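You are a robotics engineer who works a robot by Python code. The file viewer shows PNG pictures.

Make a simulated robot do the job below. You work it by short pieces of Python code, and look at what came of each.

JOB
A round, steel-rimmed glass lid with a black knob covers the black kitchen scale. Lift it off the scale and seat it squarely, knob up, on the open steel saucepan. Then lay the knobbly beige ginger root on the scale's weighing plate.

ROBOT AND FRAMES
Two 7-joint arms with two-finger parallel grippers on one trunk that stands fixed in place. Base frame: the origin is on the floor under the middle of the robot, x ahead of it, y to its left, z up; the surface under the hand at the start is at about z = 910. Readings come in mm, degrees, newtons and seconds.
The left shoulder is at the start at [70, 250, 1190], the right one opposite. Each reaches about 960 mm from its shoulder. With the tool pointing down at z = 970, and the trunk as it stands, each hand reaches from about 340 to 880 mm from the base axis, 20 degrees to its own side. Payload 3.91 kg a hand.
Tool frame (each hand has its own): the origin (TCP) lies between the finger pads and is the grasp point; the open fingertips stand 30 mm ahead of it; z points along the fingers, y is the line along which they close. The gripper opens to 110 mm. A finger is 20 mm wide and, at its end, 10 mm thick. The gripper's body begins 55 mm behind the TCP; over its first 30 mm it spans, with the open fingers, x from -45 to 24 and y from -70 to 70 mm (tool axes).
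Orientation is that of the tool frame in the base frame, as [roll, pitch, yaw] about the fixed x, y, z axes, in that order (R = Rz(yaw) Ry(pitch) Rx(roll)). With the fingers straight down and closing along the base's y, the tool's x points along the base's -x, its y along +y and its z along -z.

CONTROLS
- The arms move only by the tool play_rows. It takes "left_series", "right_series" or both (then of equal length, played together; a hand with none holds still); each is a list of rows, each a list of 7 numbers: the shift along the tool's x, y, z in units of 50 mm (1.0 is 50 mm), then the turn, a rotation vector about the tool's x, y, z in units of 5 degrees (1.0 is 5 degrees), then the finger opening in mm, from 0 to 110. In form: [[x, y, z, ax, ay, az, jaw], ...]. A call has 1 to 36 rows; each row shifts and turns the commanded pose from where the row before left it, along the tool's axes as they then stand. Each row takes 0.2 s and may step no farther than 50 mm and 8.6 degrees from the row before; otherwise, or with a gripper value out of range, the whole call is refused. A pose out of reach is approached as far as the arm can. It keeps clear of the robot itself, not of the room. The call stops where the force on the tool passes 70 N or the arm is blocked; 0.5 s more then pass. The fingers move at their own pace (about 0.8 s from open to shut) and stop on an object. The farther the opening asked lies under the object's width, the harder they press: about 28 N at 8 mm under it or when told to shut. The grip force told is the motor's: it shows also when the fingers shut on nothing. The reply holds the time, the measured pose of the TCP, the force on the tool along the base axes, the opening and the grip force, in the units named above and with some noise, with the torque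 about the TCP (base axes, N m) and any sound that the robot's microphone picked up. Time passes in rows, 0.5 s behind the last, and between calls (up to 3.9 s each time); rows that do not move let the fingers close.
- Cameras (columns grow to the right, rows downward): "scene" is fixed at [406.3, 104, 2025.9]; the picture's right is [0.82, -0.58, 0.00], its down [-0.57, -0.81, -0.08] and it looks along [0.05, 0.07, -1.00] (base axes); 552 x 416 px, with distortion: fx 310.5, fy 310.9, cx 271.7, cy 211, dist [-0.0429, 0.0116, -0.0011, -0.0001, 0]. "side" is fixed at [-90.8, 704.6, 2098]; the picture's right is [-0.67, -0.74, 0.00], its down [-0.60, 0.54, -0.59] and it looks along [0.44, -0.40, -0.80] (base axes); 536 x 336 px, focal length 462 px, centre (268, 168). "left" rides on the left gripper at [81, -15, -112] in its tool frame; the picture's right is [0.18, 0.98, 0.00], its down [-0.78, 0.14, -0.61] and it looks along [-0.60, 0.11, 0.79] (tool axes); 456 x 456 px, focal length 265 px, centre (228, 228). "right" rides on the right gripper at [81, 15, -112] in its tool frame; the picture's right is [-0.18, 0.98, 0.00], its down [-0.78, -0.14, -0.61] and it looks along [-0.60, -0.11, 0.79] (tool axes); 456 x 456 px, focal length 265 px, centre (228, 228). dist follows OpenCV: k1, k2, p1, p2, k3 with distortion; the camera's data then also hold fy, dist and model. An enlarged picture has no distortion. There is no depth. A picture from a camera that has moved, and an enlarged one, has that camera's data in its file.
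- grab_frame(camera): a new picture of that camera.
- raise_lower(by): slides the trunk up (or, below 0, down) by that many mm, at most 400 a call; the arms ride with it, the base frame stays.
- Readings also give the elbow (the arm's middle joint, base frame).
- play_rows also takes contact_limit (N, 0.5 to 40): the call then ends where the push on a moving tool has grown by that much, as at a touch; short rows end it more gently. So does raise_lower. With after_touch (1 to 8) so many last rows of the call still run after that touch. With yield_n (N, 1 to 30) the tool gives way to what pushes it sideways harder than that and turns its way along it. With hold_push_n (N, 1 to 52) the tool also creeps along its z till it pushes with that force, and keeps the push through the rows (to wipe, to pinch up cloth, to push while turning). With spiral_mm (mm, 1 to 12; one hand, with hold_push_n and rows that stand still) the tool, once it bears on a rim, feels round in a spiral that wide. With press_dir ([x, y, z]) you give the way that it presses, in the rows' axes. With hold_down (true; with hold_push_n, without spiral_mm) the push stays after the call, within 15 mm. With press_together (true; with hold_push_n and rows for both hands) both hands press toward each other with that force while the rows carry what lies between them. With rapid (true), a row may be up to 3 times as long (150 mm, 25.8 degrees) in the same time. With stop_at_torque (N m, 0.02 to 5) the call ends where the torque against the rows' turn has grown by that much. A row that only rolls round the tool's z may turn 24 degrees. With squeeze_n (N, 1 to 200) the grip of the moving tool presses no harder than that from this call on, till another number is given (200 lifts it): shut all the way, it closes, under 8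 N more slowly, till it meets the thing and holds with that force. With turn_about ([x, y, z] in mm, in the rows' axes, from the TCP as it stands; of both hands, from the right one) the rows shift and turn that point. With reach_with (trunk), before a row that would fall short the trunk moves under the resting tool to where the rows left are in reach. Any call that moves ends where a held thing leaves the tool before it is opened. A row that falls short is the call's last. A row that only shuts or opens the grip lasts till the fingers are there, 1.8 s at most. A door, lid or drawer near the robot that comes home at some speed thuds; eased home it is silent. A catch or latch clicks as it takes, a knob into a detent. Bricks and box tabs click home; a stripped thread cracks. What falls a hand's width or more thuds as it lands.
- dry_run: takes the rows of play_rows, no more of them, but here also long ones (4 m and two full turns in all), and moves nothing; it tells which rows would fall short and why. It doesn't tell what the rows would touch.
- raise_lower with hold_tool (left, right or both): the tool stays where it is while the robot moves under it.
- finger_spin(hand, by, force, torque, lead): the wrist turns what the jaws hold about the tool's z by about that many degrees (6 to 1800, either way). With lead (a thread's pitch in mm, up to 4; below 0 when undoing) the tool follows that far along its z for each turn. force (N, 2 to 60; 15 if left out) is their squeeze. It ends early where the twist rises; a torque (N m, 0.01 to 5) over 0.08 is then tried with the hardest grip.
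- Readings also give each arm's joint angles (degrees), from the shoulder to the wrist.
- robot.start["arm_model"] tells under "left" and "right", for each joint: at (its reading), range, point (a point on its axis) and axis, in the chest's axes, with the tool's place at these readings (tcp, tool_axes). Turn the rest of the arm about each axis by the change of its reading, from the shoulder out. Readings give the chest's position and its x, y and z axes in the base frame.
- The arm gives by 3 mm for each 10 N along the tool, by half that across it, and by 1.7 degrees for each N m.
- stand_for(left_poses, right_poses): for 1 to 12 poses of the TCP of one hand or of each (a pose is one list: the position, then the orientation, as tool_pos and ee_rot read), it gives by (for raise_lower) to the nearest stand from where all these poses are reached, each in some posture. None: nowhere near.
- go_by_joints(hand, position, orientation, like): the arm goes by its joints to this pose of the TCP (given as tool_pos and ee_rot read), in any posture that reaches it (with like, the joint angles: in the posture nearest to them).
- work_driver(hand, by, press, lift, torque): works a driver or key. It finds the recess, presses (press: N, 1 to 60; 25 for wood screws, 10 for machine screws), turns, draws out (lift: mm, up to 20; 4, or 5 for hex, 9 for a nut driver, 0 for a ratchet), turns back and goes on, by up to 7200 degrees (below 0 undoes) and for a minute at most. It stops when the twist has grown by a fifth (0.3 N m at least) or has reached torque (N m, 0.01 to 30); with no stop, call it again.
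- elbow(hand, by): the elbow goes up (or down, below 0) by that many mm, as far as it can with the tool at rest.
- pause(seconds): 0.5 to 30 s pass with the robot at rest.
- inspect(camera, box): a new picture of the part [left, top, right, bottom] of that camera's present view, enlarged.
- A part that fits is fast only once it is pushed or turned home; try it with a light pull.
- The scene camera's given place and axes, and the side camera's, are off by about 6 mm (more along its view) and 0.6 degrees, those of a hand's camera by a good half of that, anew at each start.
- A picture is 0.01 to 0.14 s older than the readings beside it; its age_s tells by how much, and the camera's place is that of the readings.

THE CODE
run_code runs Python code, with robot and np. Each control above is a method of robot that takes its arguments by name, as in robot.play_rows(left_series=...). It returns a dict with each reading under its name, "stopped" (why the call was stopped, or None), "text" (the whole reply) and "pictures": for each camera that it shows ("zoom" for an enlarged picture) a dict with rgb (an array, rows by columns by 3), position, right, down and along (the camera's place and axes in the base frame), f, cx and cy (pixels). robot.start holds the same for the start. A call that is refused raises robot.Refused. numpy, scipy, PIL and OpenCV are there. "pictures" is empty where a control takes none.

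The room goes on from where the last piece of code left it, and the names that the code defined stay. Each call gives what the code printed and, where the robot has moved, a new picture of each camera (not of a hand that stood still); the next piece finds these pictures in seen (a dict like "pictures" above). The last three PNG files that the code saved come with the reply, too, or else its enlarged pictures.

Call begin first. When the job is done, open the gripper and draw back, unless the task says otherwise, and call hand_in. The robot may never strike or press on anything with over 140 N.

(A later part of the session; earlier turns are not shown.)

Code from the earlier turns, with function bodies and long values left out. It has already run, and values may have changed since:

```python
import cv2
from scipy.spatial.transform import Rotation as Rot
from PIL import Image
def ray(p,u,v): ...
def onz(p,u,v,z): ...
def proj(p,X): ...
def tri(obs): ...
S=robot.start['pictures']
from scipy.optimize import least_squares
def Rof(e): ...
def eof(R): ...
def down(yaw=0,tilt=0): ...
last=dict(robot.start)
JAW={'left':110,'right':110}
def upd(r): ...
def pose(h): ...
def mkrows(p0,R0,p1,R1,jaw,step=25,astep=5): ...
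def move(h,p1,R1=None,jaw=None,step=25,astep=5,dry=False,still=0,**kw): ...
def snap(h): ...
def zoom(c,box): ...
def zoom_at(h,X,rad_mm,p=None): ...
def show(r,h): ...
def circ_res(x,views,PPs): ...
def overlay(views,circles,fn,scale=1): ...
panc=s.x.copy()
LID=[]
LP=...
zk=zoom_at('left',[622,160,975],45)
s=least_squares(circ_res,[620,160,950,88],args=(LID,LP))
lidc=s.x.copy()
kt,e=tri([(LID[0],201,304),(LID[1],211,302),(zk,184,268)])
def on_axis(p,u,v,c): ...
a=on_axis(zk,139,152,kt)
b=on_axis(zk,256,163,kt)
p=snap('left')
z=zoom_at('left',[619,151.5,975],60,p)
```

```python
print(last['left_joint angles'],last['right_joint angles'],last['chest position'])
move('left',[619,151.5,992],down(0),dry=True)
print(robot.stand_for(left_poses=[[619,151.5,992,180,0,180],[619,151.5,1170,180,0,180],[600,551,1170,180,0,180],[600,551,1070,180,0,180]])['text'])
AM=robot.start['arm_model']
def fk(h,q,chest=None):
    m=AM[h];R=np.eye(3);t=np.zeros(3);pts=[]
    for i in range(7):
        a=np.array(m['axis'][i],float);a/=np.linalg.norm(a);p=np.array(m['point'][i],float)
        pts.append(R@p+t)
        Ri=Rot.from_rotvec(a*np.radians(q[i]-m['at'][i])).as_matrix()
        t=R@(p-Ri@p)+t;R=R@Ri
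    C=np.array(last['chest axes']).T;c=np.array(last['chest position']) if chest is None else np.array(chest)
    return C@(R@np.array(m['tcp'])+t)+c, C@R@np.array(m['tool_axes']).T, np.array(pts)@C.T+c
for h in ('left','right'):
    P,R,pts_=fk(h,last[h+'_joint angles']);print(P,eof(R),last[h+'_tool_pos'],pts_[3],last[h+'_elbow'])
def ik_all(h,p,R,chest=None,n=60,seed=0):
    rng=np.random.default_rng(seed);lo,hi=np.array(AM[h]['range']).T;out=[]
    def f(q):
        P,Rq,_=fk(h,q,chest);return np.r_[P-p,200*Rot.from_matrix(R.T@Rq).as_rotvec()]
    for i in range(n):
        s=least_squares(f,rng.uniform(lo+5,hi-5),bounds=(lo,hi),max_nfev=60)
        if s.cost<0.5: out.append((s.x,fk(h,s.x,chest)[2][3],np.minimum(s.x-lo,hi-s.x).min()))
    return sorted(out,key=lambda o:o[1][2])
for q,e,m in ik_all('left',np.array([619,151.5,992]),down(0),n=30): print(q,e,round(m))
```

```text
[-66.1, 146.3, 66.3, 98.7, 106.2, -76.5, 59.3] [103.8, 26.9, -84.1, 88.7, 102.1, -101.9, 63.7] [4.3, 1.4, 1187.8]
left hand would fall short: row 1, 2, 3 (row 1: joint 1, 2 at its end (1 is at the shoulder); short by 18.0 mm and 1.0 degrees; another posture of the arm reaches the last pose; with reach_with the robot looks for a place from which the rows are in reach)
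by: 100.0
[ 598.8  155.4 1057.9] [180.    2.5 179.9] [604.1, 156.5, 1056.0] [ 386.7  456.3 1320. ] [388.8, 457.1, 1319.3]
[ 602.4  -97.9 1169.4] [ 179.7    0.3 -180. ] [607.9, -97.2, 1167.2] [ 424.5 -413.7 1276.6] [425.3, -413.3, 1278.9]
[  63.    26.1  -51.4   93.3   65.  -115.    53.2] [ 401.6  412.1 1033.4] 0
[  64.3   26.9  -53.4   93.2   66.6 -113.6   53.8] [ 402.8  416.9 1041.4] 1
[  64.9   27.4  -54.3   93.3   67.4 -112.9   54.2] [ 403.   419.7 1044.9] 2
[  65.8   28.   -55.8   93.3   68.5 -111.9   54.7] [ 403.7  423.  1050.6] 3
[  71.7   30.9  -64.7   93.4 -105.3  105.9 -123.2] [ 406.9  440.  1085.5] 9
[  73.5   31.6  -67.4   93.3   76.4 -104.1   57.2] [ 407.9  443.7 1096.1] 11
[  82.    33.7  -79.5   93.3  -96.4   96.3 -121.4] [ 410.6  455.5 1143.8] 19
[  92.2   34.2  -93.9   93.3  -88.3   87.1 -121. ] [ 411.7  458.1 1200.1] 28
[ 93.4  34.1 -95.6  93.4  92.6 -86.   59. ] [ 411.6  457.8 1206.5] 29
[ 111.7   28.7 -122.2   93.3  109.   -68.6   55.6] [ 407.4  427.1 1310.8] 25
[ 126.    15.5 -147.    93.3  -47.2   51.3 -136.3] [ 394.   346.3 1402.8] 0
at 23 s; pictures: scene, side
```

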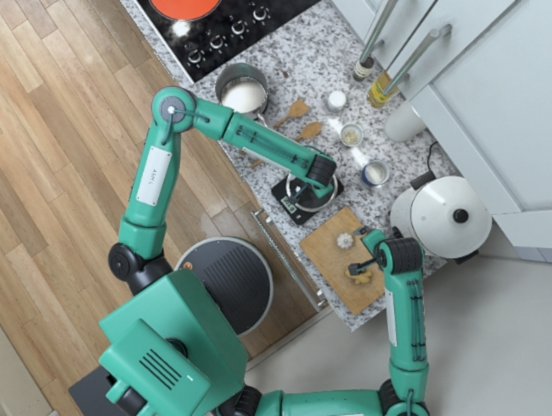

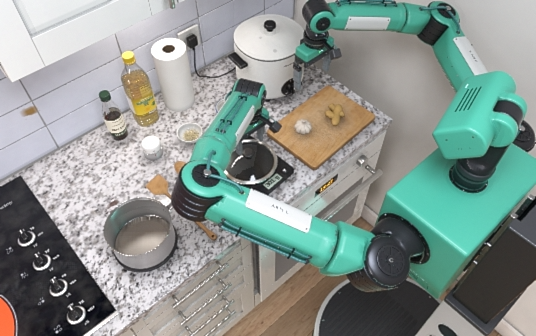

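```python
def ik_near(h,p,R,q0,chest=None,w=0.02):
    lo,hi=np.array(AM[h]['range']).T
    def f(q):
        P,Rq,_=fk(h,q,chest)
        mg=np.minimum(q-lo,hi-q)
        return np.r_[P-p,200*Rot.from_matrix(R.T@Rq).as_rotvec(),w*(q-q0),0.1*np.maximum(0,20-mg)]
    s=least_squares(f,np.clip(q0,lo+1,hi-1),bounds=(lo,hi))
    return s.x,fk(h,s.x,chest)[2][3],round(float(np.minimum(s.x-lo,hi-s.x).min()),1),round(float(np.linalg.norm(s.fun[:6])),1)
ql=np.array(last['left_joint angles']);qr=np.array(last['right_joint angles'])
for cz in (1090,1040,990):
    print('chest',cz)
    for P in ([619,151.5,992],[619,151.5,1150],[600,551,1150],[600,551,1070]):
        print('  ',P,*ik_near('left',np.array(P)-[5,0,0],down(0),ql,[4.3,1.4,cz]))
    print('  R',*ik_near('right',np.array([603,-97,1168]),down(0),qr,[4.3,1.4,cz]))
for cz in (1190,1040):
    print('ginger, chest',cz)
    for q,e,m in ik_all('right',np.array([570,-190,965]),down(0),[4.3,1.4,cz],n=24): print(q,e,round(m))
```

```text
chest 1090
   [619, 151.5, 992] [-66.  147.   69.7  93.9 109.6 -81.3  56. ] [ 388.6  451.7 1224.9] 0.0 5.3
   [619, 151.5, 1150] [ -64.9  147.    89.8   85.8  110.3 -101.6   55.4] [ 383.8  450.6 1237.2] 0.0 15.2
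   [600, 551, 1150] [-37.8 125.5  43.3  69.8 116.  -98.8   5.4] [ 230.6  567.1 1274.4] 16.2 0.0
   [600, 551, 1070] [-47.3 118.6  51.9  76.8 108.3 -95.1   9.6] [ 228.9  593.4 1220.9] 18.7 0.0
  R [ 123.7   23.1 -100.9   79.9  119.8  -98.3   56. ] [ 384.6 -389.6 1294.6] 16.7 0.0
chest 1040
   [619, 151.5, 992] [-66.  147.   76.6  91.3 109.9 -89.   55.9] [ 388.   451.1 1177.1] 0.0 3.4
   [619, 151.5, 1150] [ -60.6  147.    89.9   83.2  113.1 -103.    53.9] [ 371.8  450.6 1210.4] 0.0 26.2
   [600, 551, 1150] [ -34.8  130.1   40.6   63.7  119.8 -102.2    2.2] [ 235.   547.2 1251.8] 12.8 0.0
   [600, 551, 1070] [-41.6 122.3  47.8  72.7 112.3 -98.    7.4] [ 230.2  579.7 1201.1] 17.0 0.0
  R [ 130.3   20.2 -106.    73.9  126.2  -99.9   51.5] [ 364.8 -370.7 1282.6] 15.1 0.0
chest 990
   [619, 151.5, 992] [-66.  147.   83.4  88.7 109.9 -95.8  55.8] [ 387.2  450.7 1129.3] 0.0 6.2
   [619, 151.5, 1150] [ -56.5  147.    89.9   80.5  115.6 -104.1   52.4] [ 358.9  450.6 1181.6] 0.0 39.6
   [600, 551, 1150] [ -33.9  134.5   40.3   55.9  122.  -106.8   -1.4] [ 244.3  525.5 1222.8] 8.2 0.1
   [600, 551, 1070] [-36.  127.6  41.2  67.5 118.1 -99.8   4. ] [ 231.6  558.5 1187.8] 15.2 0.0
  R [ 136.4   16.3 -112.    66.6  132.8 -102.3   46.1] [ 343.8 -345.4 1266.1] 12.7 0.0
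ginger, chest 1190
[  55.5   33.2  -48.5  104.2   65.  -115.    54.8] [ 359.9 -456.7 1006.5] 0
[  58.5   35.2  -52.8  104.2   68.  -111.8   56.3] [ 362.5 -467.8 1024.4] 3
[  59.2   35.6  -53.8  104.2   68.7 -111.2   56.6] [ 363.  -470.  1028.3] 4
[  66.9   39.3  -64.7  104.2   74.9 -103.8   59.1] [ 368.4 -489.5 1071.7] 11
[  71.2   40.7  -70.4  104.3 -102.3  100.  -120. ] [ 370.5 -496.7 1093.9] 15
[  86.2   42.5  -90.2  104.2  -93.5   88.  -118.3] [ 377.3 -506.  1168.8] 27
[  96.6   41.6 -103.9  104.2  -87.6   79.7 -118.2] [ 380.3 -501.4 1220.5] 35
[-65.9 145.1  52.  104.2 105.  -63.4  59.2] [ 382.7 -466.2 1316.1] 0
[-65.6 145.3  51.6 104.2 105.2 -63.1  59.1] [ 382.7 -465.2 1317.7] 0
[ 119.4   30.8 -136.   104.2  110.7  -57.2   56.9] [ 382.3 -443.6 1349.3] 11
[ 125.1   24.7 -145.5  104.2  119.4  -49.5   52.4] [ 380.6 -407.4 1387.7] 2
ginger, chest 1040
[  83.5   38.1  -63.7  101.9   89.3 -112.9   62.4] [ 394.5 -483.  1011.3] 2
[  83.9   38.3  -64.3  101.9   89.6 -112.5   62.4] [ 394.  -483.9 1013.7] 3
[  84.1   38.3  -64.5  101.9  -90.2  112.3 -117.6] [ 393.8 -484.3 1014.5] 3
[  84.5   38.5  -65.   101.9  -90.   112.  -117.6] [ 393.5 -484.9 1016.6] 3
[  88.2   39.7  -70.2  101.9   92.5 -108.6   62.4] [ 389.7 -491.2 1036.3] 6
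[-65.7 139.4  74.9 101.9 108.  -87.4  58.5] [ 360.4 -495.9 1164.9] 0
[ -49.   146.3   51.4  101.9  -58.9   72.9 -128.2] [ 335.9 -459.6 1253.9] 1
[-48.3 146.8  50.3 101.8 122.  -72.2  51.2] [ 334.6 -456.7 1258.3] 0
at 23 s; pictures: none, as the robot has not moved
```

```python
move('left',[570,200,1170],down(0))
move('left',[470,520,1220],down(0))
ql=np.array(last['left_joint angles']);print(ql)
for tgt in ([470,520,1220],[520,420,1200],[570,250,1170]):
    for q0 in ([100,50,-100,95,100,-95,30],[60,60,-60,95,90,-105,30]):
        qb,e,m,err=ik_near('left',np.array(tgt)-[5,0,0],down(0),np.array(q0,float))
        print(tgt,qb,e,m,err)
        path=[fk('left',ql+(qb-ql)*t) for t in np.linspace(0,1,7)]
        print('   tcp',[p[0].round().astype(int).tolist() for p in path])
        print('   elb',[p[2][3].round().astype(int).tolist() for p in path])
```

```text
left pos [ 570.2  197.6 1170.5] rot [180.    0.1 179.9] F [-0.8 -0.3  0.6] T [0.02, -0.01, 0.03] gap 70.1 grip 0.0 elbow [336.1, 485.4, 1378.0] stopped None
left pos [ 469.9  521.3 1219.5] rot [-179.8   -0.2 -179.7] F [ 0.3 -0.3  0.3] T [0.01, 0.06, 0.03] gap 70.1 grip 0.0 elbow [141.4, 635.8, 1272.7] stopped None
[ -36.1  103.2   61.    99.9  105.7 -111.4   23.4]
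[470, 520, 1220] [ 150.6   75.7 -127.6   99.9  107.  -109.1   22.3] [ 136.1  634.3 1283.1] 5.9 0.0
   tcp [[464, 520, 1222], [429, 566, 1212], [415, 582, 1184], [429, 566, 1160], [454, 535, 1159], [471, 512, 1182], [465, 520, 1220]]
   elb [[141, 636, 1272], [93, 645, 1258], [75, 650, 1223], [91, 650, 1196], [123, 647, 1197], [146, 641, 1231], [136, 634, 1283]]
[470, 520, 1220] [ 127.8   78.  -100.2   99.9  102.9 -115.    24. ] [ 152.4  637.8 1249.5] 0.0 0.1
   tcp [[464, 520, 1222], [430, 564, 1218], [412, 585, 1198], [417, 580, 1176], [437, 557, 1171], [458, 532, 1186], [465, 520, 1220]]
   elb [[141, 636, 1272], [97, 644, 1260], [77, 649, 1230], [84, 651, 1202], [111, 649, 1191], [140, 644, 1209], [152, 638, 1249]]
[520, 420, 1200] [ 137.3   65.  -119.7  101.8  111.1 -100.    33.6] [ 202.3  605.7 1318.8] 15.0 0.0
   tcp [[464, 520, 1222], [433, 561, 1197], [431, 561, 1155], [459, 520, 1127], [493, 461, 1129], [515, 418, 1156], [515, 420, 1200]]
   elb [[141, 636, 1272], [94, 646, 1245], [87, 651, 1200], [120, 647, 1171], [172, 638, 1181], [209, 623, 1236], [202, 606, 1319]]
[520, 420, 1200] [ 122.5   67.2 -100.5  101.8  106.5 -106.5   35.9] [ 217.6  611.6 1279.6] 8.5 0.0
   tcp [[464, 520, 1222], [432, 562, 1203], [426, 569, 1167], [447, 539, 1139], [480, 489, 1137], [506, 441, 1159], [515, 420, 1200]]
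   elb [[141, 636, 1272], [96, 646, 1247], [85, 650, 1206], [111, 649, 1173], [158, 641, 1171], [202, 628, 1209], [218, 612, 1280]]
[570, 250, 1170] [ 116.7   47.2 -100.5  100.4  109.4  -95.9   52.6] [ 327.   530.5 1315.1] 19.1 0.0
   tcp [[464, 520, 1222], [435, 564, 1179], [445, 548, 1122], [489, 477, 1089], [534, 376, 1096], [557, 287, 1128], [565, 250, 1170]]
   elb [[141, 636, 1272], [93, 649, 1224], [98, 649, 1160], [154, 636, 1119], [237, 610, 1130], [306, 574, 1200], [327, 530, 1315]]
[570, 250, 1170] [ 109.9   47.6  -91.3  100.4  105.8 -100.7   54.1] [ 337.   532.6 1286.2] 14.3 0.0
   tcp [[464, 520, 1222], [433, 566, 1182], [440, 555, 1126], [481, 491, 1091], [528, 395, 1095], [556, 303, 1127], [565, 250, 1170]]
   elb [[141, 636, 1272], [93, 649, 1225], [96, 649, 1161], [148, 636, 1117], [229, 611, 1120], [303, 576, 1180], [337, 533, 1286]]
at 28 s; pictures: scene, left, side
```

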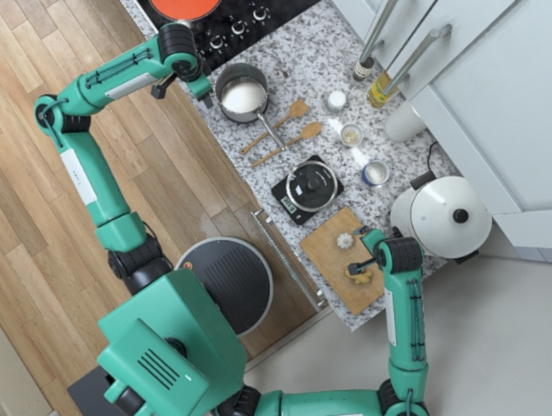

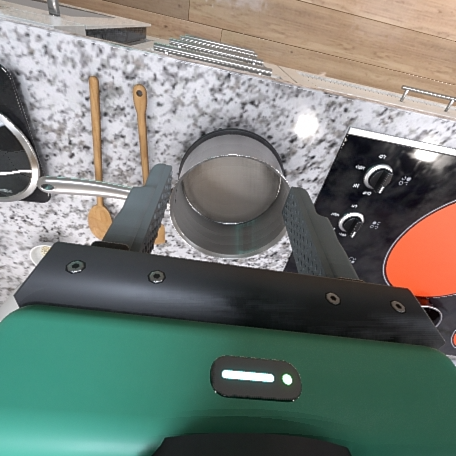

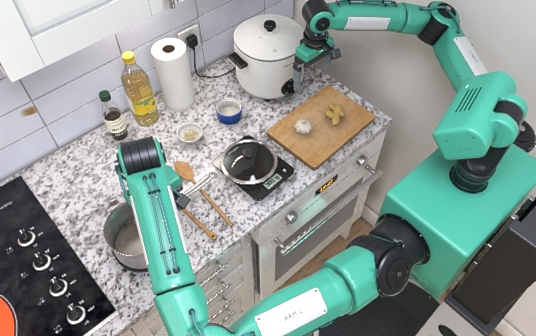

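```python
qb,e,m,err=ik_near('left',np.array([485,490,1220]),down(0),np.array([135,70,-120,100,108,-105,27.]))
print(qb,e,m,err)
r=upd(robot.go_by_joints(hand='left',position=[490,490,1220],orientation=[180,0,180],like=[float(x) for x in qb]));show(r,'left');print(r['left_joint angles'])
def dry_path(h,wps):
    p0,R0=pose(h);rows=[]
    for p1,R1 in wps:
        rows+=mkrows(p0,R0,np.array(p1,float),R1,JAW[h],step=50,astep=8);p0,R0=np.array(p1,float),R1
    print(len(rows),robot.dry_run(**{h+'_series':rows})['text'])
dry_path('left',[([619,151.5,1120],down(0)),([619,151.5,992],down(0)),([619,151.5,1160],down(0)),([600,551,1160],down(0)),([600,551,1065],down(0))])
```

```text
[ 149.5   70.9 -129.3   99.7  110.  -104.8   25. ] [ 154.4  623.4 1308.7] 10.2 0.0
left pos [ 489.   489.  1220.4] rot [-180.     0.1  180. ] F [0.2 0.1 0.3] T [-0.03, 0.01, 0.02] gap 70.1 grip 0.1 elbow [159.9, 624.2, 1294.4] stopped None
[143.6, 72.2, -121.2, 99.7, 108.4, -107.4, 26.1]
25 every row is in reach
at 36 s; pictures: scene, left, side
```

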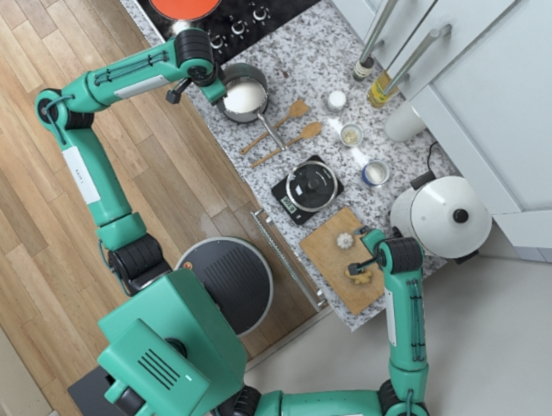

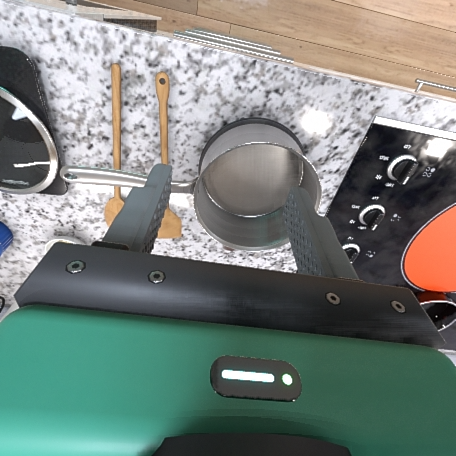

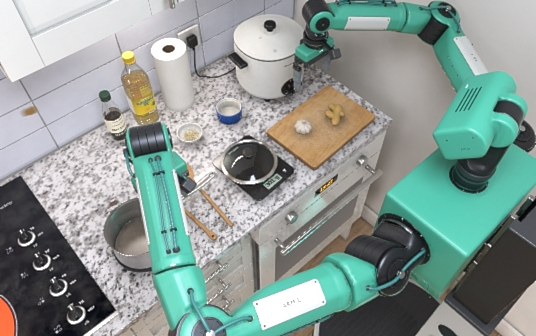

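```python
move('left',[580,551,1180],down(0),jaw=110,still=3)
zp2=zoom_at('left',panc[:3],100)
move('left',[610,170,1150],down(0),jaw=70)
move('left',[619,151.5,1040],down(0),step=15,still=2)
print(last['left_joint angles'])
z=zoom_at('left',[619,151.5,975],60)
overlay([zp2,z],[panc,[619,151.5,977,20.5],[619,151.5,984,12]],'k.png',2)
```

```text
left pos [ 579.8  551.1 1182.7] rot [-179.9    0.   180. ] F [-0.1  0.1 -0.3] T [-0.01, 0.04, -0.03] gap 109.9 grip 0.0 elbow [212.6, 605.1, 1313.4] stopped None
left pos [ 611.2  171.8 1145.6] rot [-179.9   -0.2 -179.9] F [ 0.4 -0.6  0.6] T [-0.02, -0.01, 0.01] gap 70.1 grip 0.0 elbow [362.7, 447.4, 1377.6] stopped None
left pos [ 618.   149.5 1042.1] rot [ 179.5   -0.1 -180. ] F [-0.1  0.5  0.2] T [-0.01, 0.0, 0.02] gap 70.1 grip 0.1 elbow [396.9, 429.0, 1339.6] stopped None
[116.6, 29.0, -121.4, 94.2, 112.5, -72.2, 55.2]
at 45 s; pictures: scene, left, side, k.png
```

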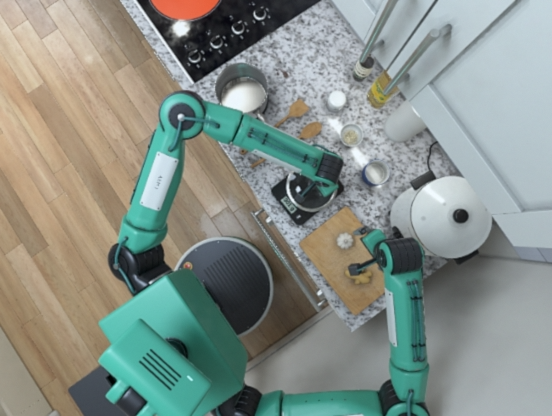

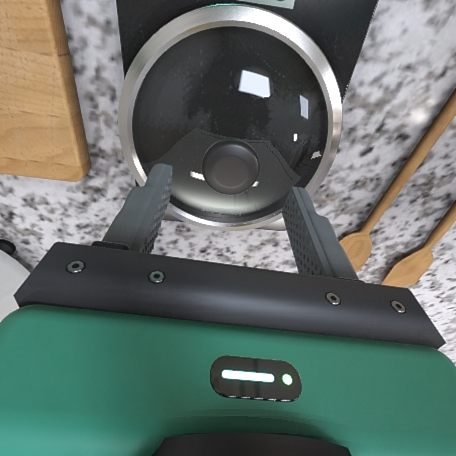

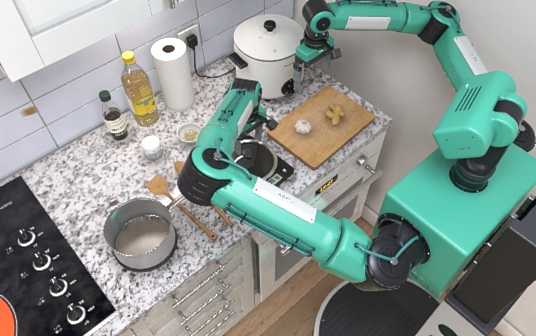

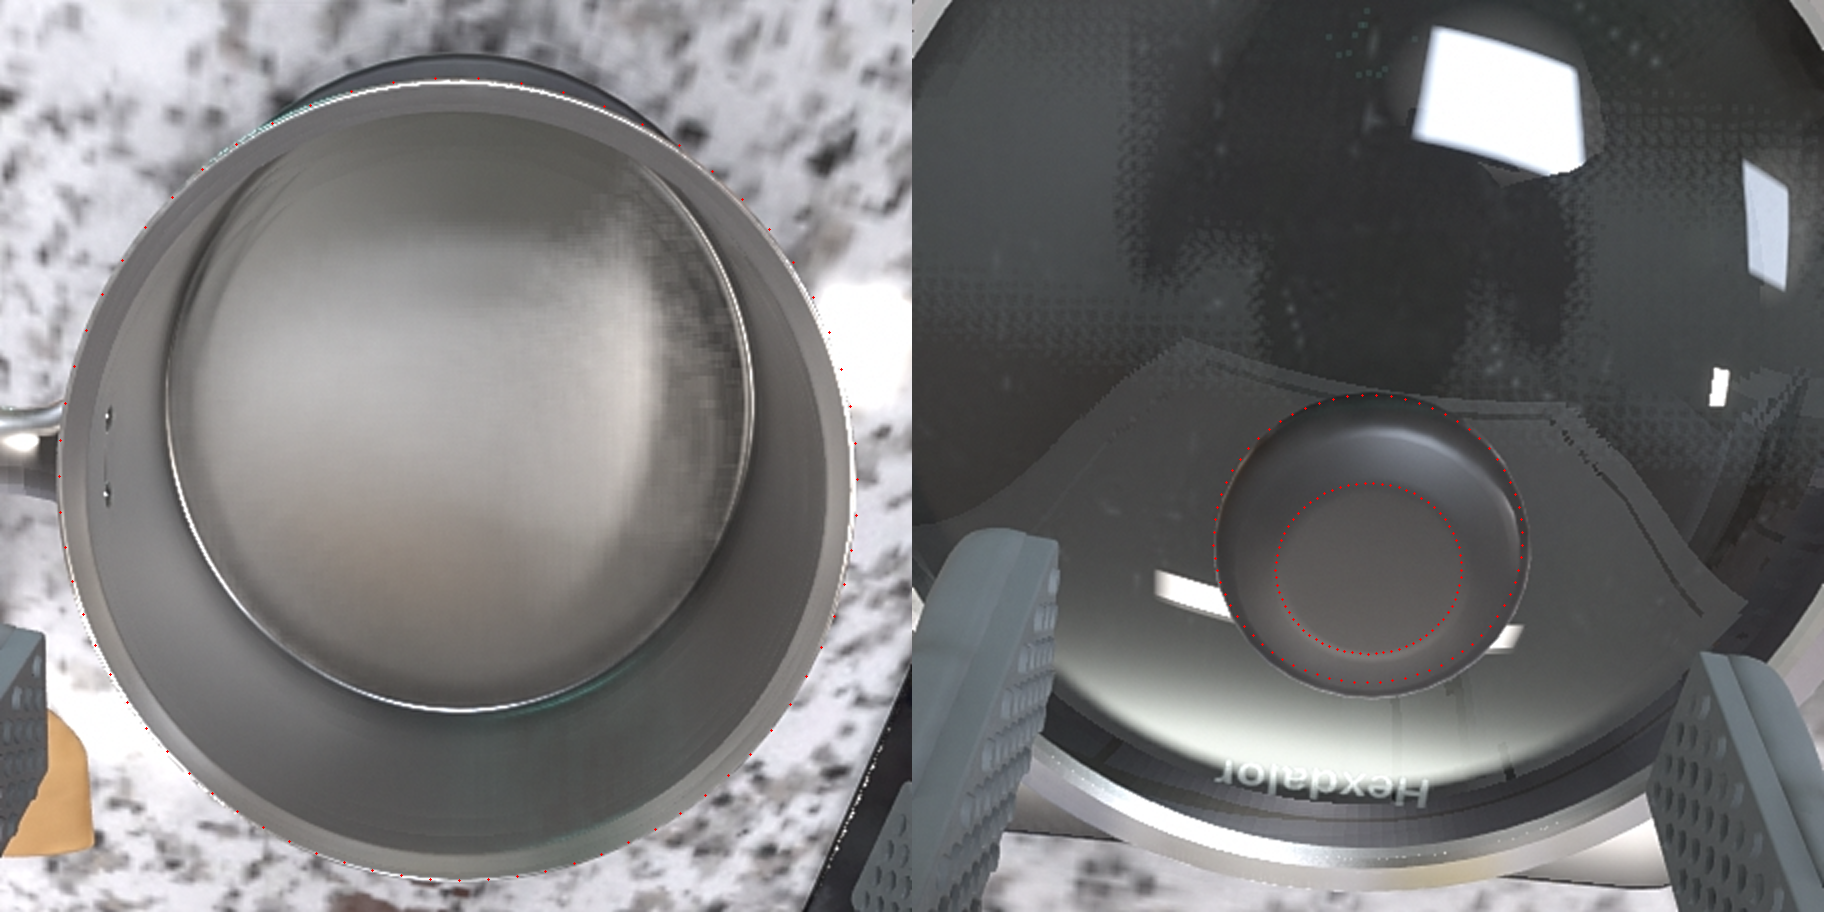

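```python
move('left',[619.3,151.7,1015],down(0),step=10,still=1)
move('left',[619.3,151.7,993],down(0),step=5,still=2,contact_limit=4)
p=snap('left')
P,R=pose('left');g=last['left_finger_gap']/2
z=zoom('left',[130,70,330,270])
tips=np.array([P+R@np.array([x,y,zz]) for x in(-10,10) for y in(-g,g) for zz in (30,0)])
im=cv2.resize(z['rgb'].astype(np.uint8),None,fx=2,fy=2)
for u,v in proj(z,tips): cv2.circle(im,(int(2*u),int(2*v)),3,(255,0,0),-1)
th=np.linspace(0,2*np.pi,50)
for u,v in proj(z,np.array([P[0],P[1],977])+20.5*np.stack([np.cos(th),np.sin(th),0*th],1)): cv2.circle(im,(int(2*u),int(2*v)),1,(0,255,0),-1)
Image.fromarray(im).save('k.png')
```

```text
left pos [ 620.8  153.6 1014. ] rot [-179.7    0.2 -179.9] F [0.6 0.4 0. ] T [0.02, 0.01, 0.01] gap 70.1 grip 0.1 elbow [400.6, 432.5, 1324.5] stopped None
left pos [616.7 151.9 990.7] rot [-179.7    0.2 -179.9] F [-0.1 -0.4 -0.7] T [-0.03, -0.01, 0.02] gap 70.1 grip 0.0 elbow [403.4, 429.2, 1319.2] stopped None
at 47 s; pictures: scene, left, side, k.png
```

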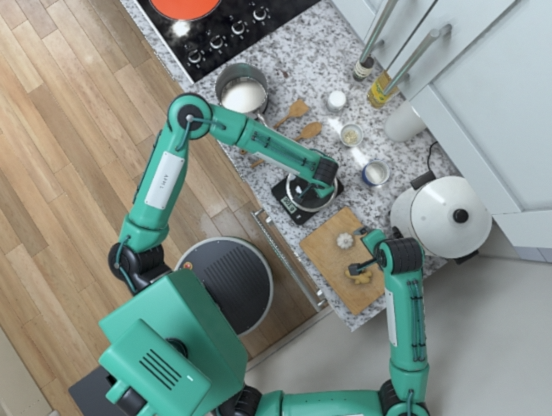

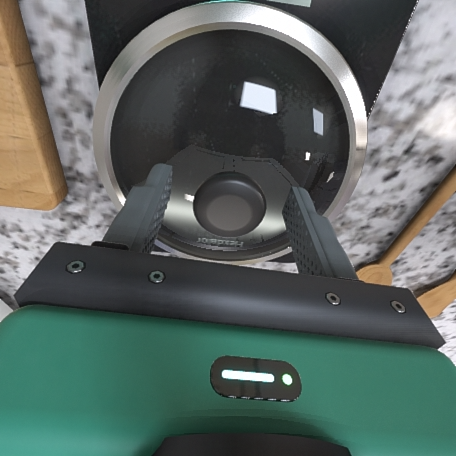

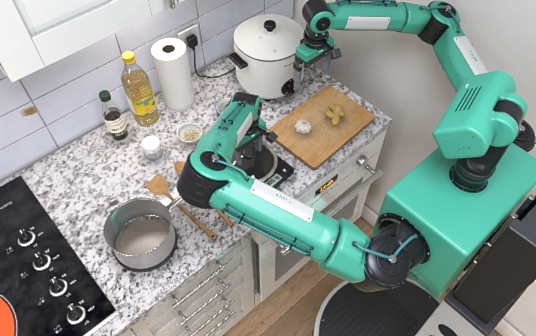

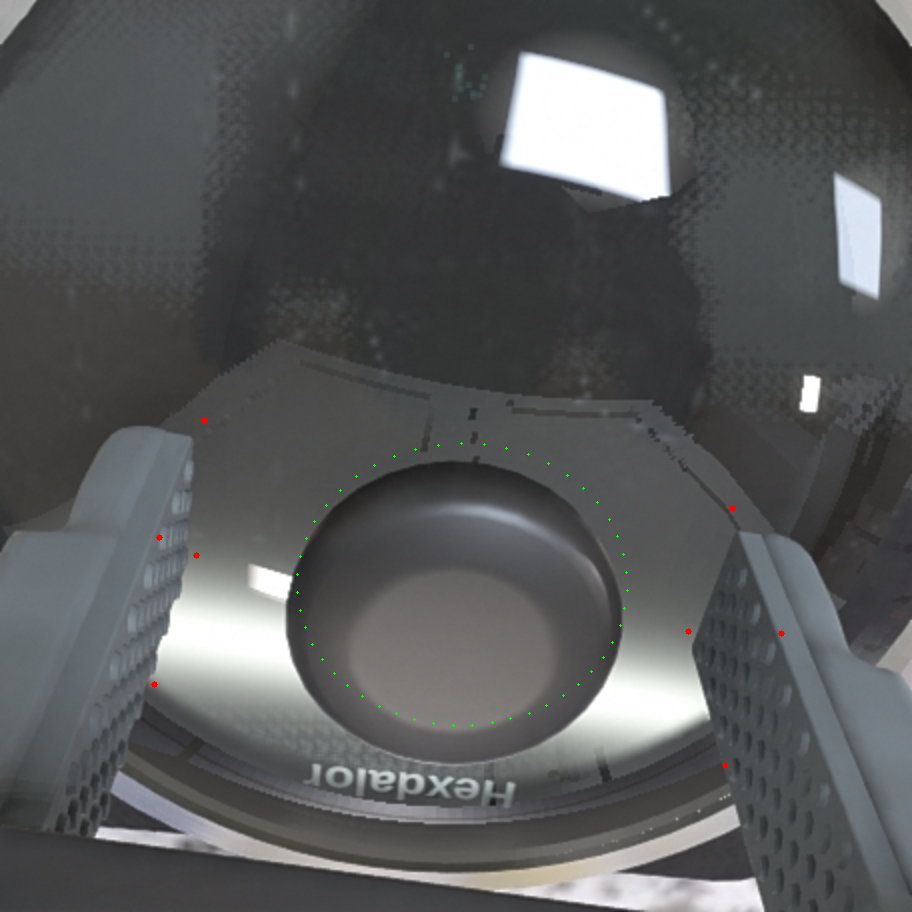

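```python
def rel(h,d,jaw=None,n=1,still=0,**kw):
    P,R=pose(h)
    if jaw is None: jaw=JAW[h]
    JAW[h]=jaw
    rows=[[*[float(x) for x in R.T@np.array(d,float)/50/n],0,0,0,jaw]]*n+[[0,0,0,0,0,0,jaw]]*still
    r=upd(robot.play_rows(**{h+'_series':rows},**kw));show(r,h);return r
rel('left',[1,-0.3,0],jaw=52,still=3)
rel('left',[0,0,0],jaw=0,still=4,squeeze_n=30)
grasp_pose=pose('left')
G0=snap('left')
rel('left',[0,0,25],n=5,still=4)
G1=snap('left')
z=zoom('side',[200,110,310,210])
```

```text
left pos [618.7 152.6 992.5] rot [ 180.    -0.3 -180. ] F [ 0.5 -0.1 -0.2] T [0.0, 0.01, -0.02] gap 52.2 grip 0.0 elbow [407.7, 427.3, 1318.5] stopped None
left pos [619.  152.3 992.3] rot [-179.8    0.   179.9] F [-0.1 -0.6  0.2] T [-0.03, -0.1, 0.0] gap 40.5 grip 28.1 elbow [404.6, 429.2, 1317.3] stopped None
left pos [ 619.9  152.1 1017.1] rot [-179.9   -0.1  179.9] F [-0.4 -0.3 -3.1] T [0.0, 0.0, -0.02] gap 40.5 grip 27.5 elbow [399.4, 428.5, 1325.0] stopped None
at 52 s; pictures: scene, left, side, 073_zoom.png
```

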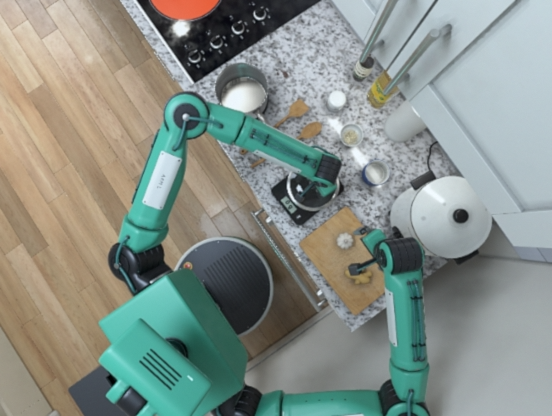

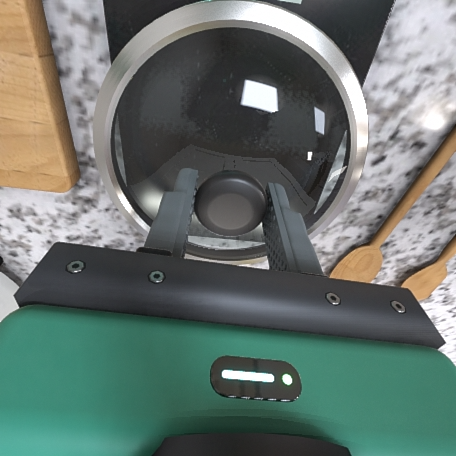

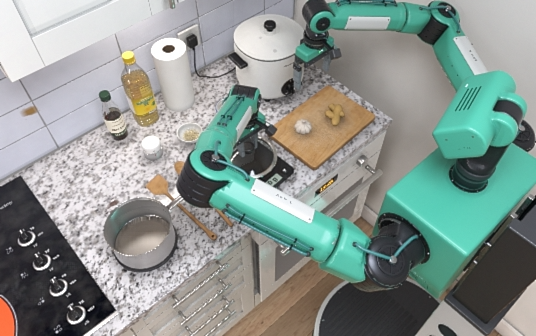

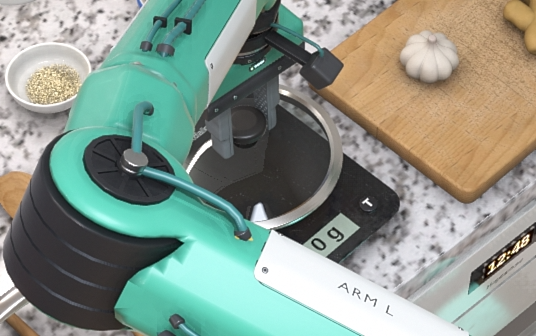

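```python
move('left',[612,152,1160],down(0),step=15)
move('left',[600.5,551,1160],down(0),step=18,still=1)
move('left',[600.5,551,1115],down(0),step=10,still=4)
G2=snap('left')
z1=zoom('left',[80,0,380,300])
z2=zoom('side',[85,175,215,285])
z3=zoom('scene',[195,45,305,155])
```

```text
left pos [ 611.4  151.9 1161.4] rot [179.8   0.1 179.9] F [ 0.1  0.5 -2.9] T [-0.01, -0.03, -0.01] gap 40.5 grip 27.9 elbow [365.4, 432.0, 1388.1] stopped None
left pos [ 601.6  551.5 1158.9] rot [-179.9    0.   180. ] F [ 0.6 -0.4 -2.6] T [-0.01, 0.02, -0.02] gap 40.5 grip 28.0 elbow [226.0, 593.3, 1312.3] stopped None
left pos [ 600.1  551.5 1114.9] rot [-179.9    0.   180. ] F [ 1.2  1.2 -3.2] T [-0.03, 0.01, -0.01] gap 40.5 grip 27.6 elbow [229.7, 603.4, 1287.0] stopped None
at 62 s; pictures: scene, left, side, 079_zoom.png, 080_zoom.png, 081_zoom.png
```

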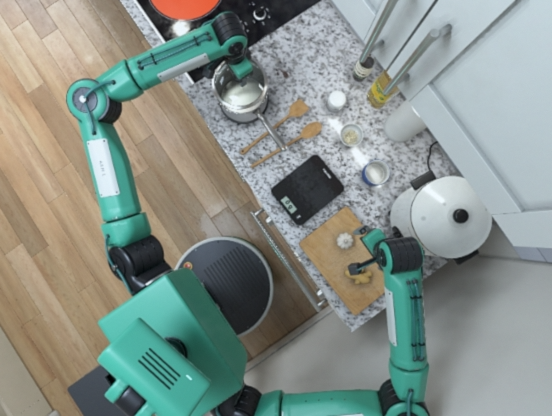

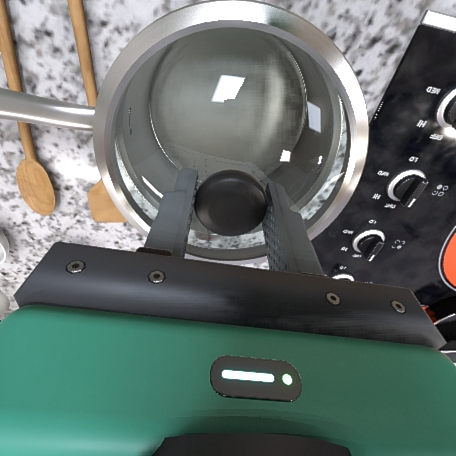

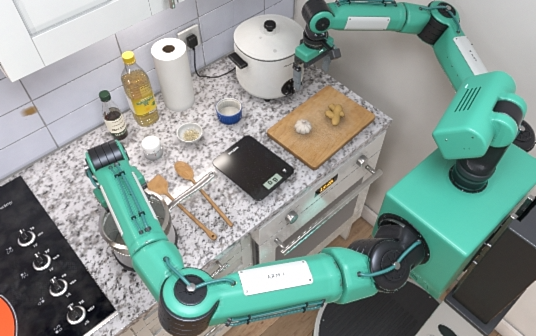

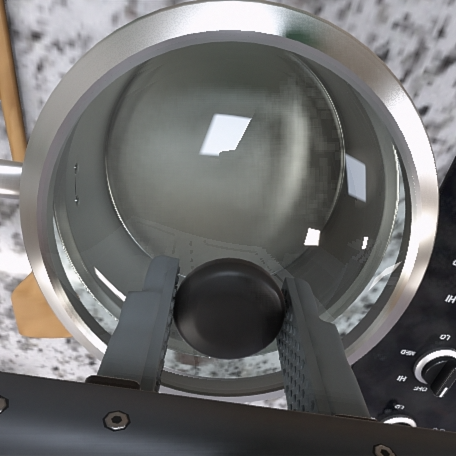

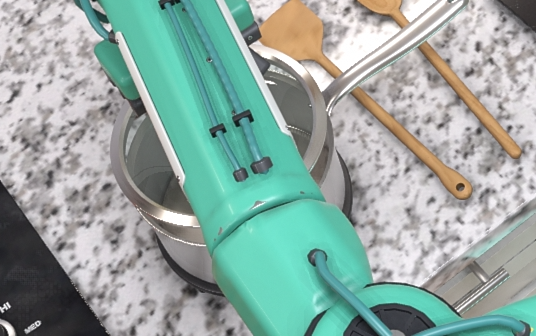

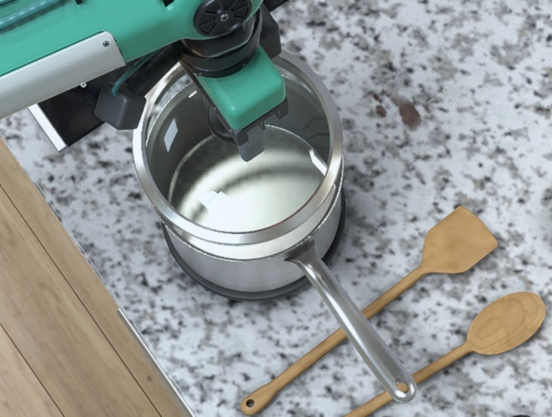

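```python
def edge_pts(p,c,ths,rng_px=6,sign=None):
    im=cv2.GaussianBlur(p['rgb'].astype(np.float32),(0,0),0.7)
    from scipy.ndimage import map_coordinates
    out=[]
    for th in np.radians(ths):
        X=np.array(c[:3])+c[3]*np.array([np.cos(th),np.sin(th),0]);X2=np.array(c[:3])+(c[3]+1)*np.array([np.cos(th),np.sin(th),0])
        a,b=proj(p,np.array([X,X2]));n=(b-a)/np.linalg.norm(b-a)
        s=np.arange(-rng_px,rng_px+.01,.25);uv=a+s[:,None]*n
        if uv.min()<0 or uv.max()>455: continue
        prof=np.stack([map_coordinates(im[...,k],[uv[:,1],uv[:,0]],order=1) for k in range(3)],1).mean(1)
        g=np.gradient(prof);g=np.abs(g) if sign is None else sign*g
        out.append(uv[np.argmax(g)])
    return np.array(out)
P0=grasp_pose[0];P2=pose('left')[0]
print(P0,P2)
ims=[]
for p,P in ((G0,P0),(G1,P0+[0.9,-0.2,24.8]),(G2,P2)):
    im=cv2.resize(p['rgb'].astype(np.uint8)[:300,80:380],None,fx=2,fy=2,interpolation=cv2.INTER_CUBIC)
    th=np.linspace(0,2*np.pi,72)
    for rr,dz in ((89,-52.5),(20.5,-15)):
        for u,v in proj(p,P+[0,0,dz]+rr*np.stack([np.cos(th),np.sin(th),0*th],1)): cv2.circle(im,(int(round(2*(u-80)+.5)),int(round(2*v+.5))),1,(255,0,0),-1)
    ims.append(im)
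Image.fromarray(np.hstack(ims)).save('k.png')
```

```text
[619.  152.3 992.3] [ 600.1  551.5 1114.9]
at 62 s; pictures: k.png
```

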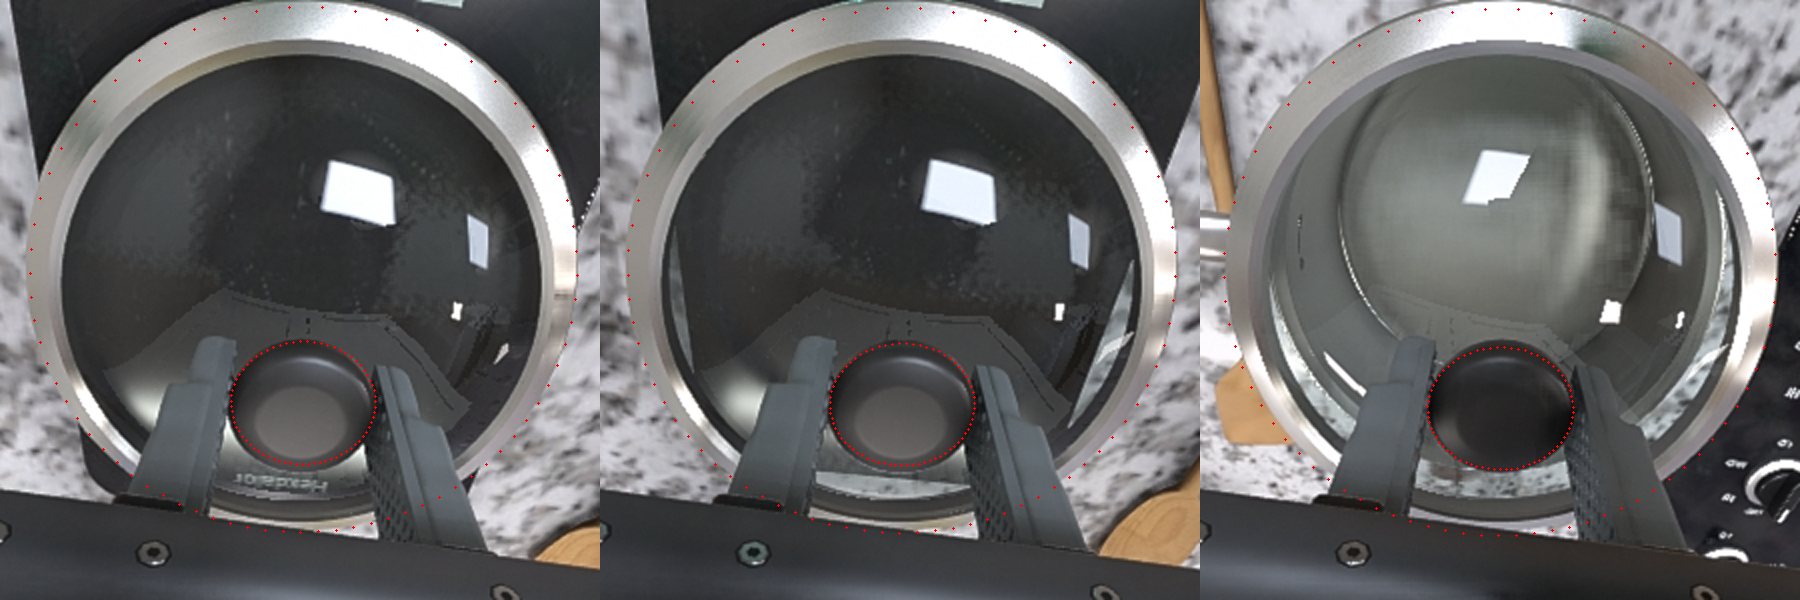

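```python
rel('left',[1.0,0,-22],n=4,still=4)
r=rel('left',[0,0,-30],n=15,contact_limit=4)
r=upd(robot.pause(seconds=1));show(r,'left')
z1=zoom('left',[80,0,380,300])
z2=zoom('side',[85,175,215,285])
z3=zoom('scene',[195,45,305,155])
```

```text
left pos [ 601.2  551.4 1093.6] rot [-179.9    0.   180. ] F [-1.  -0.8 -3.3] T [-0.01, 0.01, -0.01] gap 40.5 grip 28.1 elbow [229.2, 606.5, 1279.2] stopped None
left pos [ 600.3  550.3 1079.2] rot [-179.9    0.   180. ] F [-0.5  0.3 -2.7] T [0.03, 0.03, -0.02] gap 40.5 grip 27.9 elbow [228.9, 608.9, 1276.0] stopped stopped in row 9 (left hand): the force on the tool changed by as much as was asked; the commanded pose now lies on the row's line, as far along as the tool got
    stopped in row 9 (left hand): the force on the tool changed by as much as was asked; the commanded pose now lies on the row's line, as far along as the tool got
left pos [ 600.4  550.2 1079.4] rot [-179.9    0.   180. ] F [-0.1 -0.3 -3. ] T [-0.01, 0.01, 0.02] gap 40.5 grip 27.7 elbow [230.9, 606.6, 1273.9] stopped None
at 66 s; pictures: scene, left, side, 086_zoom.png, 087_zoom.png, 088_zoom.png
```

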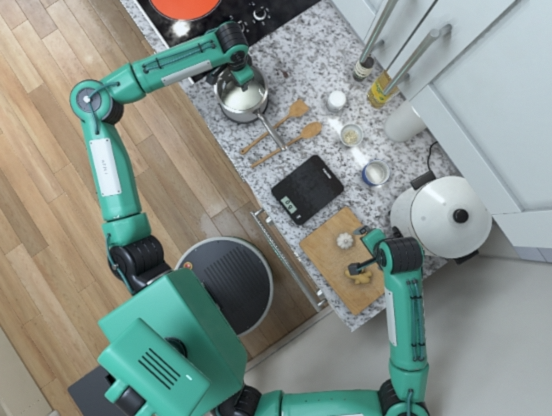

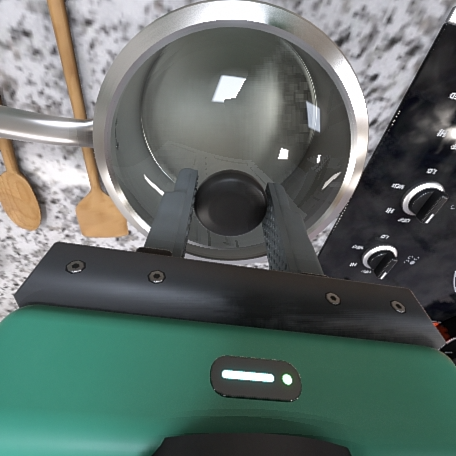

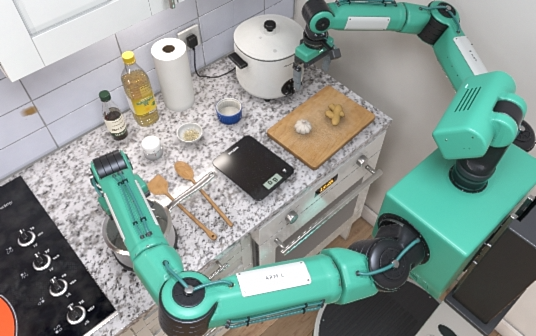

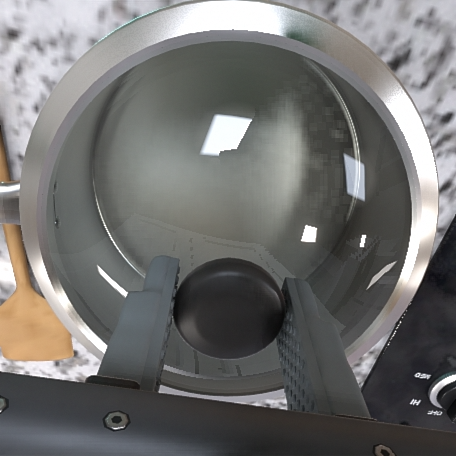

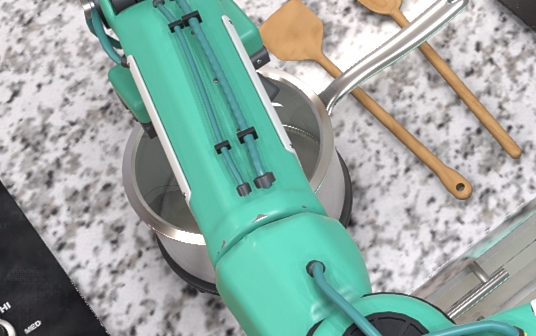

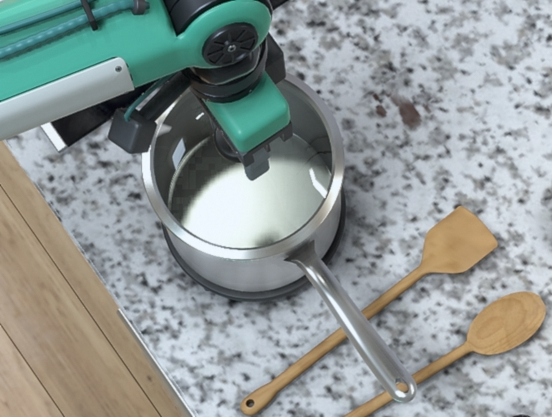

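```python
for i in range(10):
    r=rel('left',[0,0,-1.5],n=1,still=5)
    F=np.array(r['left_contact_force'])
    if F[2]>1.0 or np.hypot(F[0],F[1])>3: break
z1=zoom('left',[80,0,380,300])
z2=zoom('side',[85,175,215,285])
z3=zoom('scene',[195,45,305,155])
```

```text
left pos [ 600.8  550.1 1078.3] rot [-179.8    0.   180. ] F [ 0.6  0.8 -2.1] T [-0.08, 0.0, 0.0] gap 40.5 grip 27.9 elbow [230.9, 606.6, 1273.9] stopped None
left pos [ 600.3  549.8 1078.3] rot [-179.8    0.1 -179.9] F [ 0.9 -1.2  0.3] T [-0.12, -0.01, 0.03] gap 40.5 grip 28.5 elbow [229.7, 606.9, 1274.7] stopped None
left pos [ 600.3  549.8 1078.2] rot [-179.9    0.1 -179.9] F [-1.2 -0.1  5.3] T [-0.1, 0.0, 0.02] gap 40.5 grip 28.2 elbow [230.5, 609.5, 1273.7] stopped None
at 70 s; pictures: scene, side, 093_zoom.png, 094_zoom.png, 095_zoom.png
```

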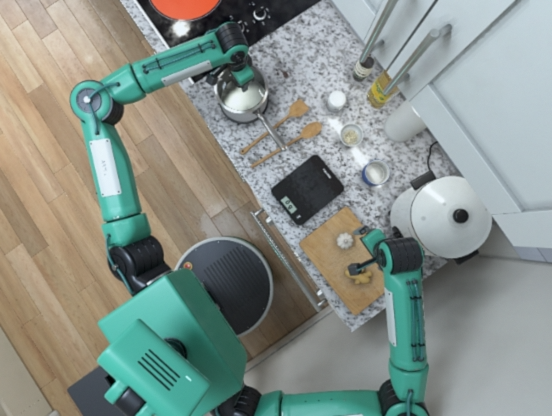

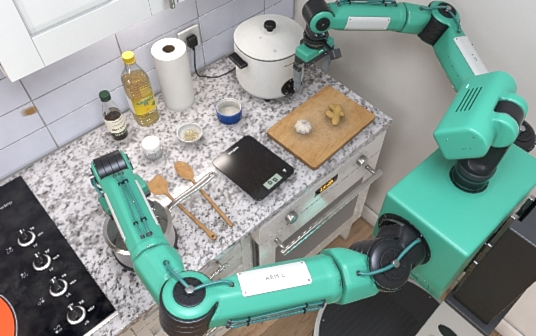

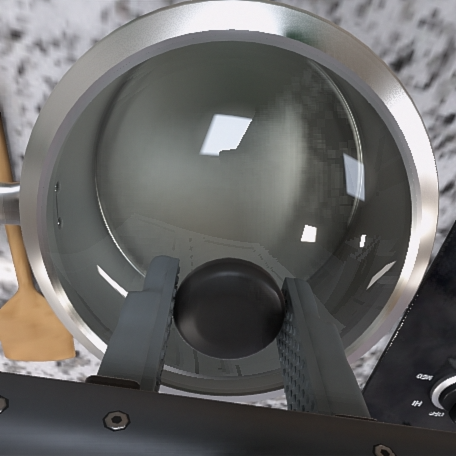

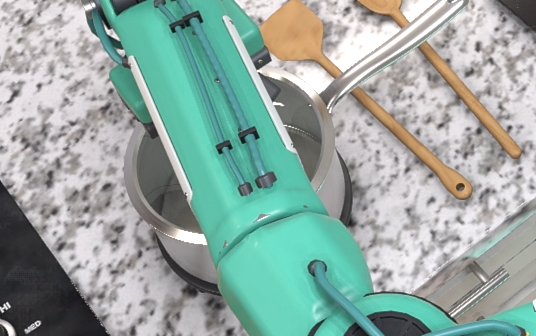

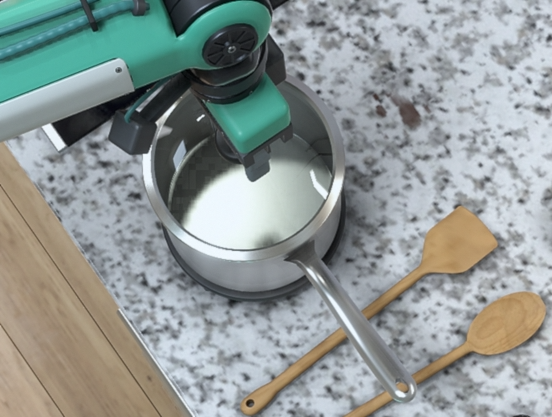

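```python
rel('left',[0,0,1.3],still=4)
rel('left',[0,0,0],jaw=46,still=3)
rel('left',[0,0,0],jaw=75,still=3)
A0=snap('left')
rel('left',[0,0,70],n=5,jaw=75)
move('left',[570,551,1190],down(0),jaw=110,still=3)
zt=zoom_at('left',panc[:3],100)
move('left',[450,551,1130],down(0,-30),dry=True)
move('left',[440,551,1060],down(0,-50),dry=True)
```

```text
left pos [ 600.3  549.8 1078.3] rot [-179.8    0.1 -179.9] F [-0.2 -1.2  3. ] T [-0.09, 0.03, 0.04] gap 40.5 grip 27.7 elbow [229.2, 609.9, 1274.7] stopped None
left pos [ 601.   549.8 1078.8] rot [-179.8    0.  -179.9] F [ 0.7 -0.1  0.5] T [-0.03, 0.0, 0.01] gap 45.9 grip 0.1 elbow [231.1, 608.5, 1273.9] stopped None
left pos [ 600.9  550.3 1078.8] rot [-179.8    0.  -180. ] F [-0.5  0.5 -0.6] T [0.02, 0.05, 0.02] gap 75.2 grip 0.0 elbow [231.1, 608.5, 1273.9] stopped None
left pos [ 598.4  551.5 1147.3] rot [-179.8    0.   179.9] F [ 0.1 -0.1 -0.9] T [0.01, 0.01, 0.01] gap 75.2 grip 0.0 elbow [231.9, 604.7, 1291.0] stopped None
left pos [ 571.3  550.2 1187.7] rot [-180.     0.2 -179.9] F [-0.3  0.6 -0.2] T [-0.03, 0.01, 0.03] gap 110.0 grip 0.1 elbow [209.3, 610.8, 1297.5] stopped None
every row is in reach
every row is in reach
at 78 s; pictures: scene, left, side, 104_zoom.png
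```

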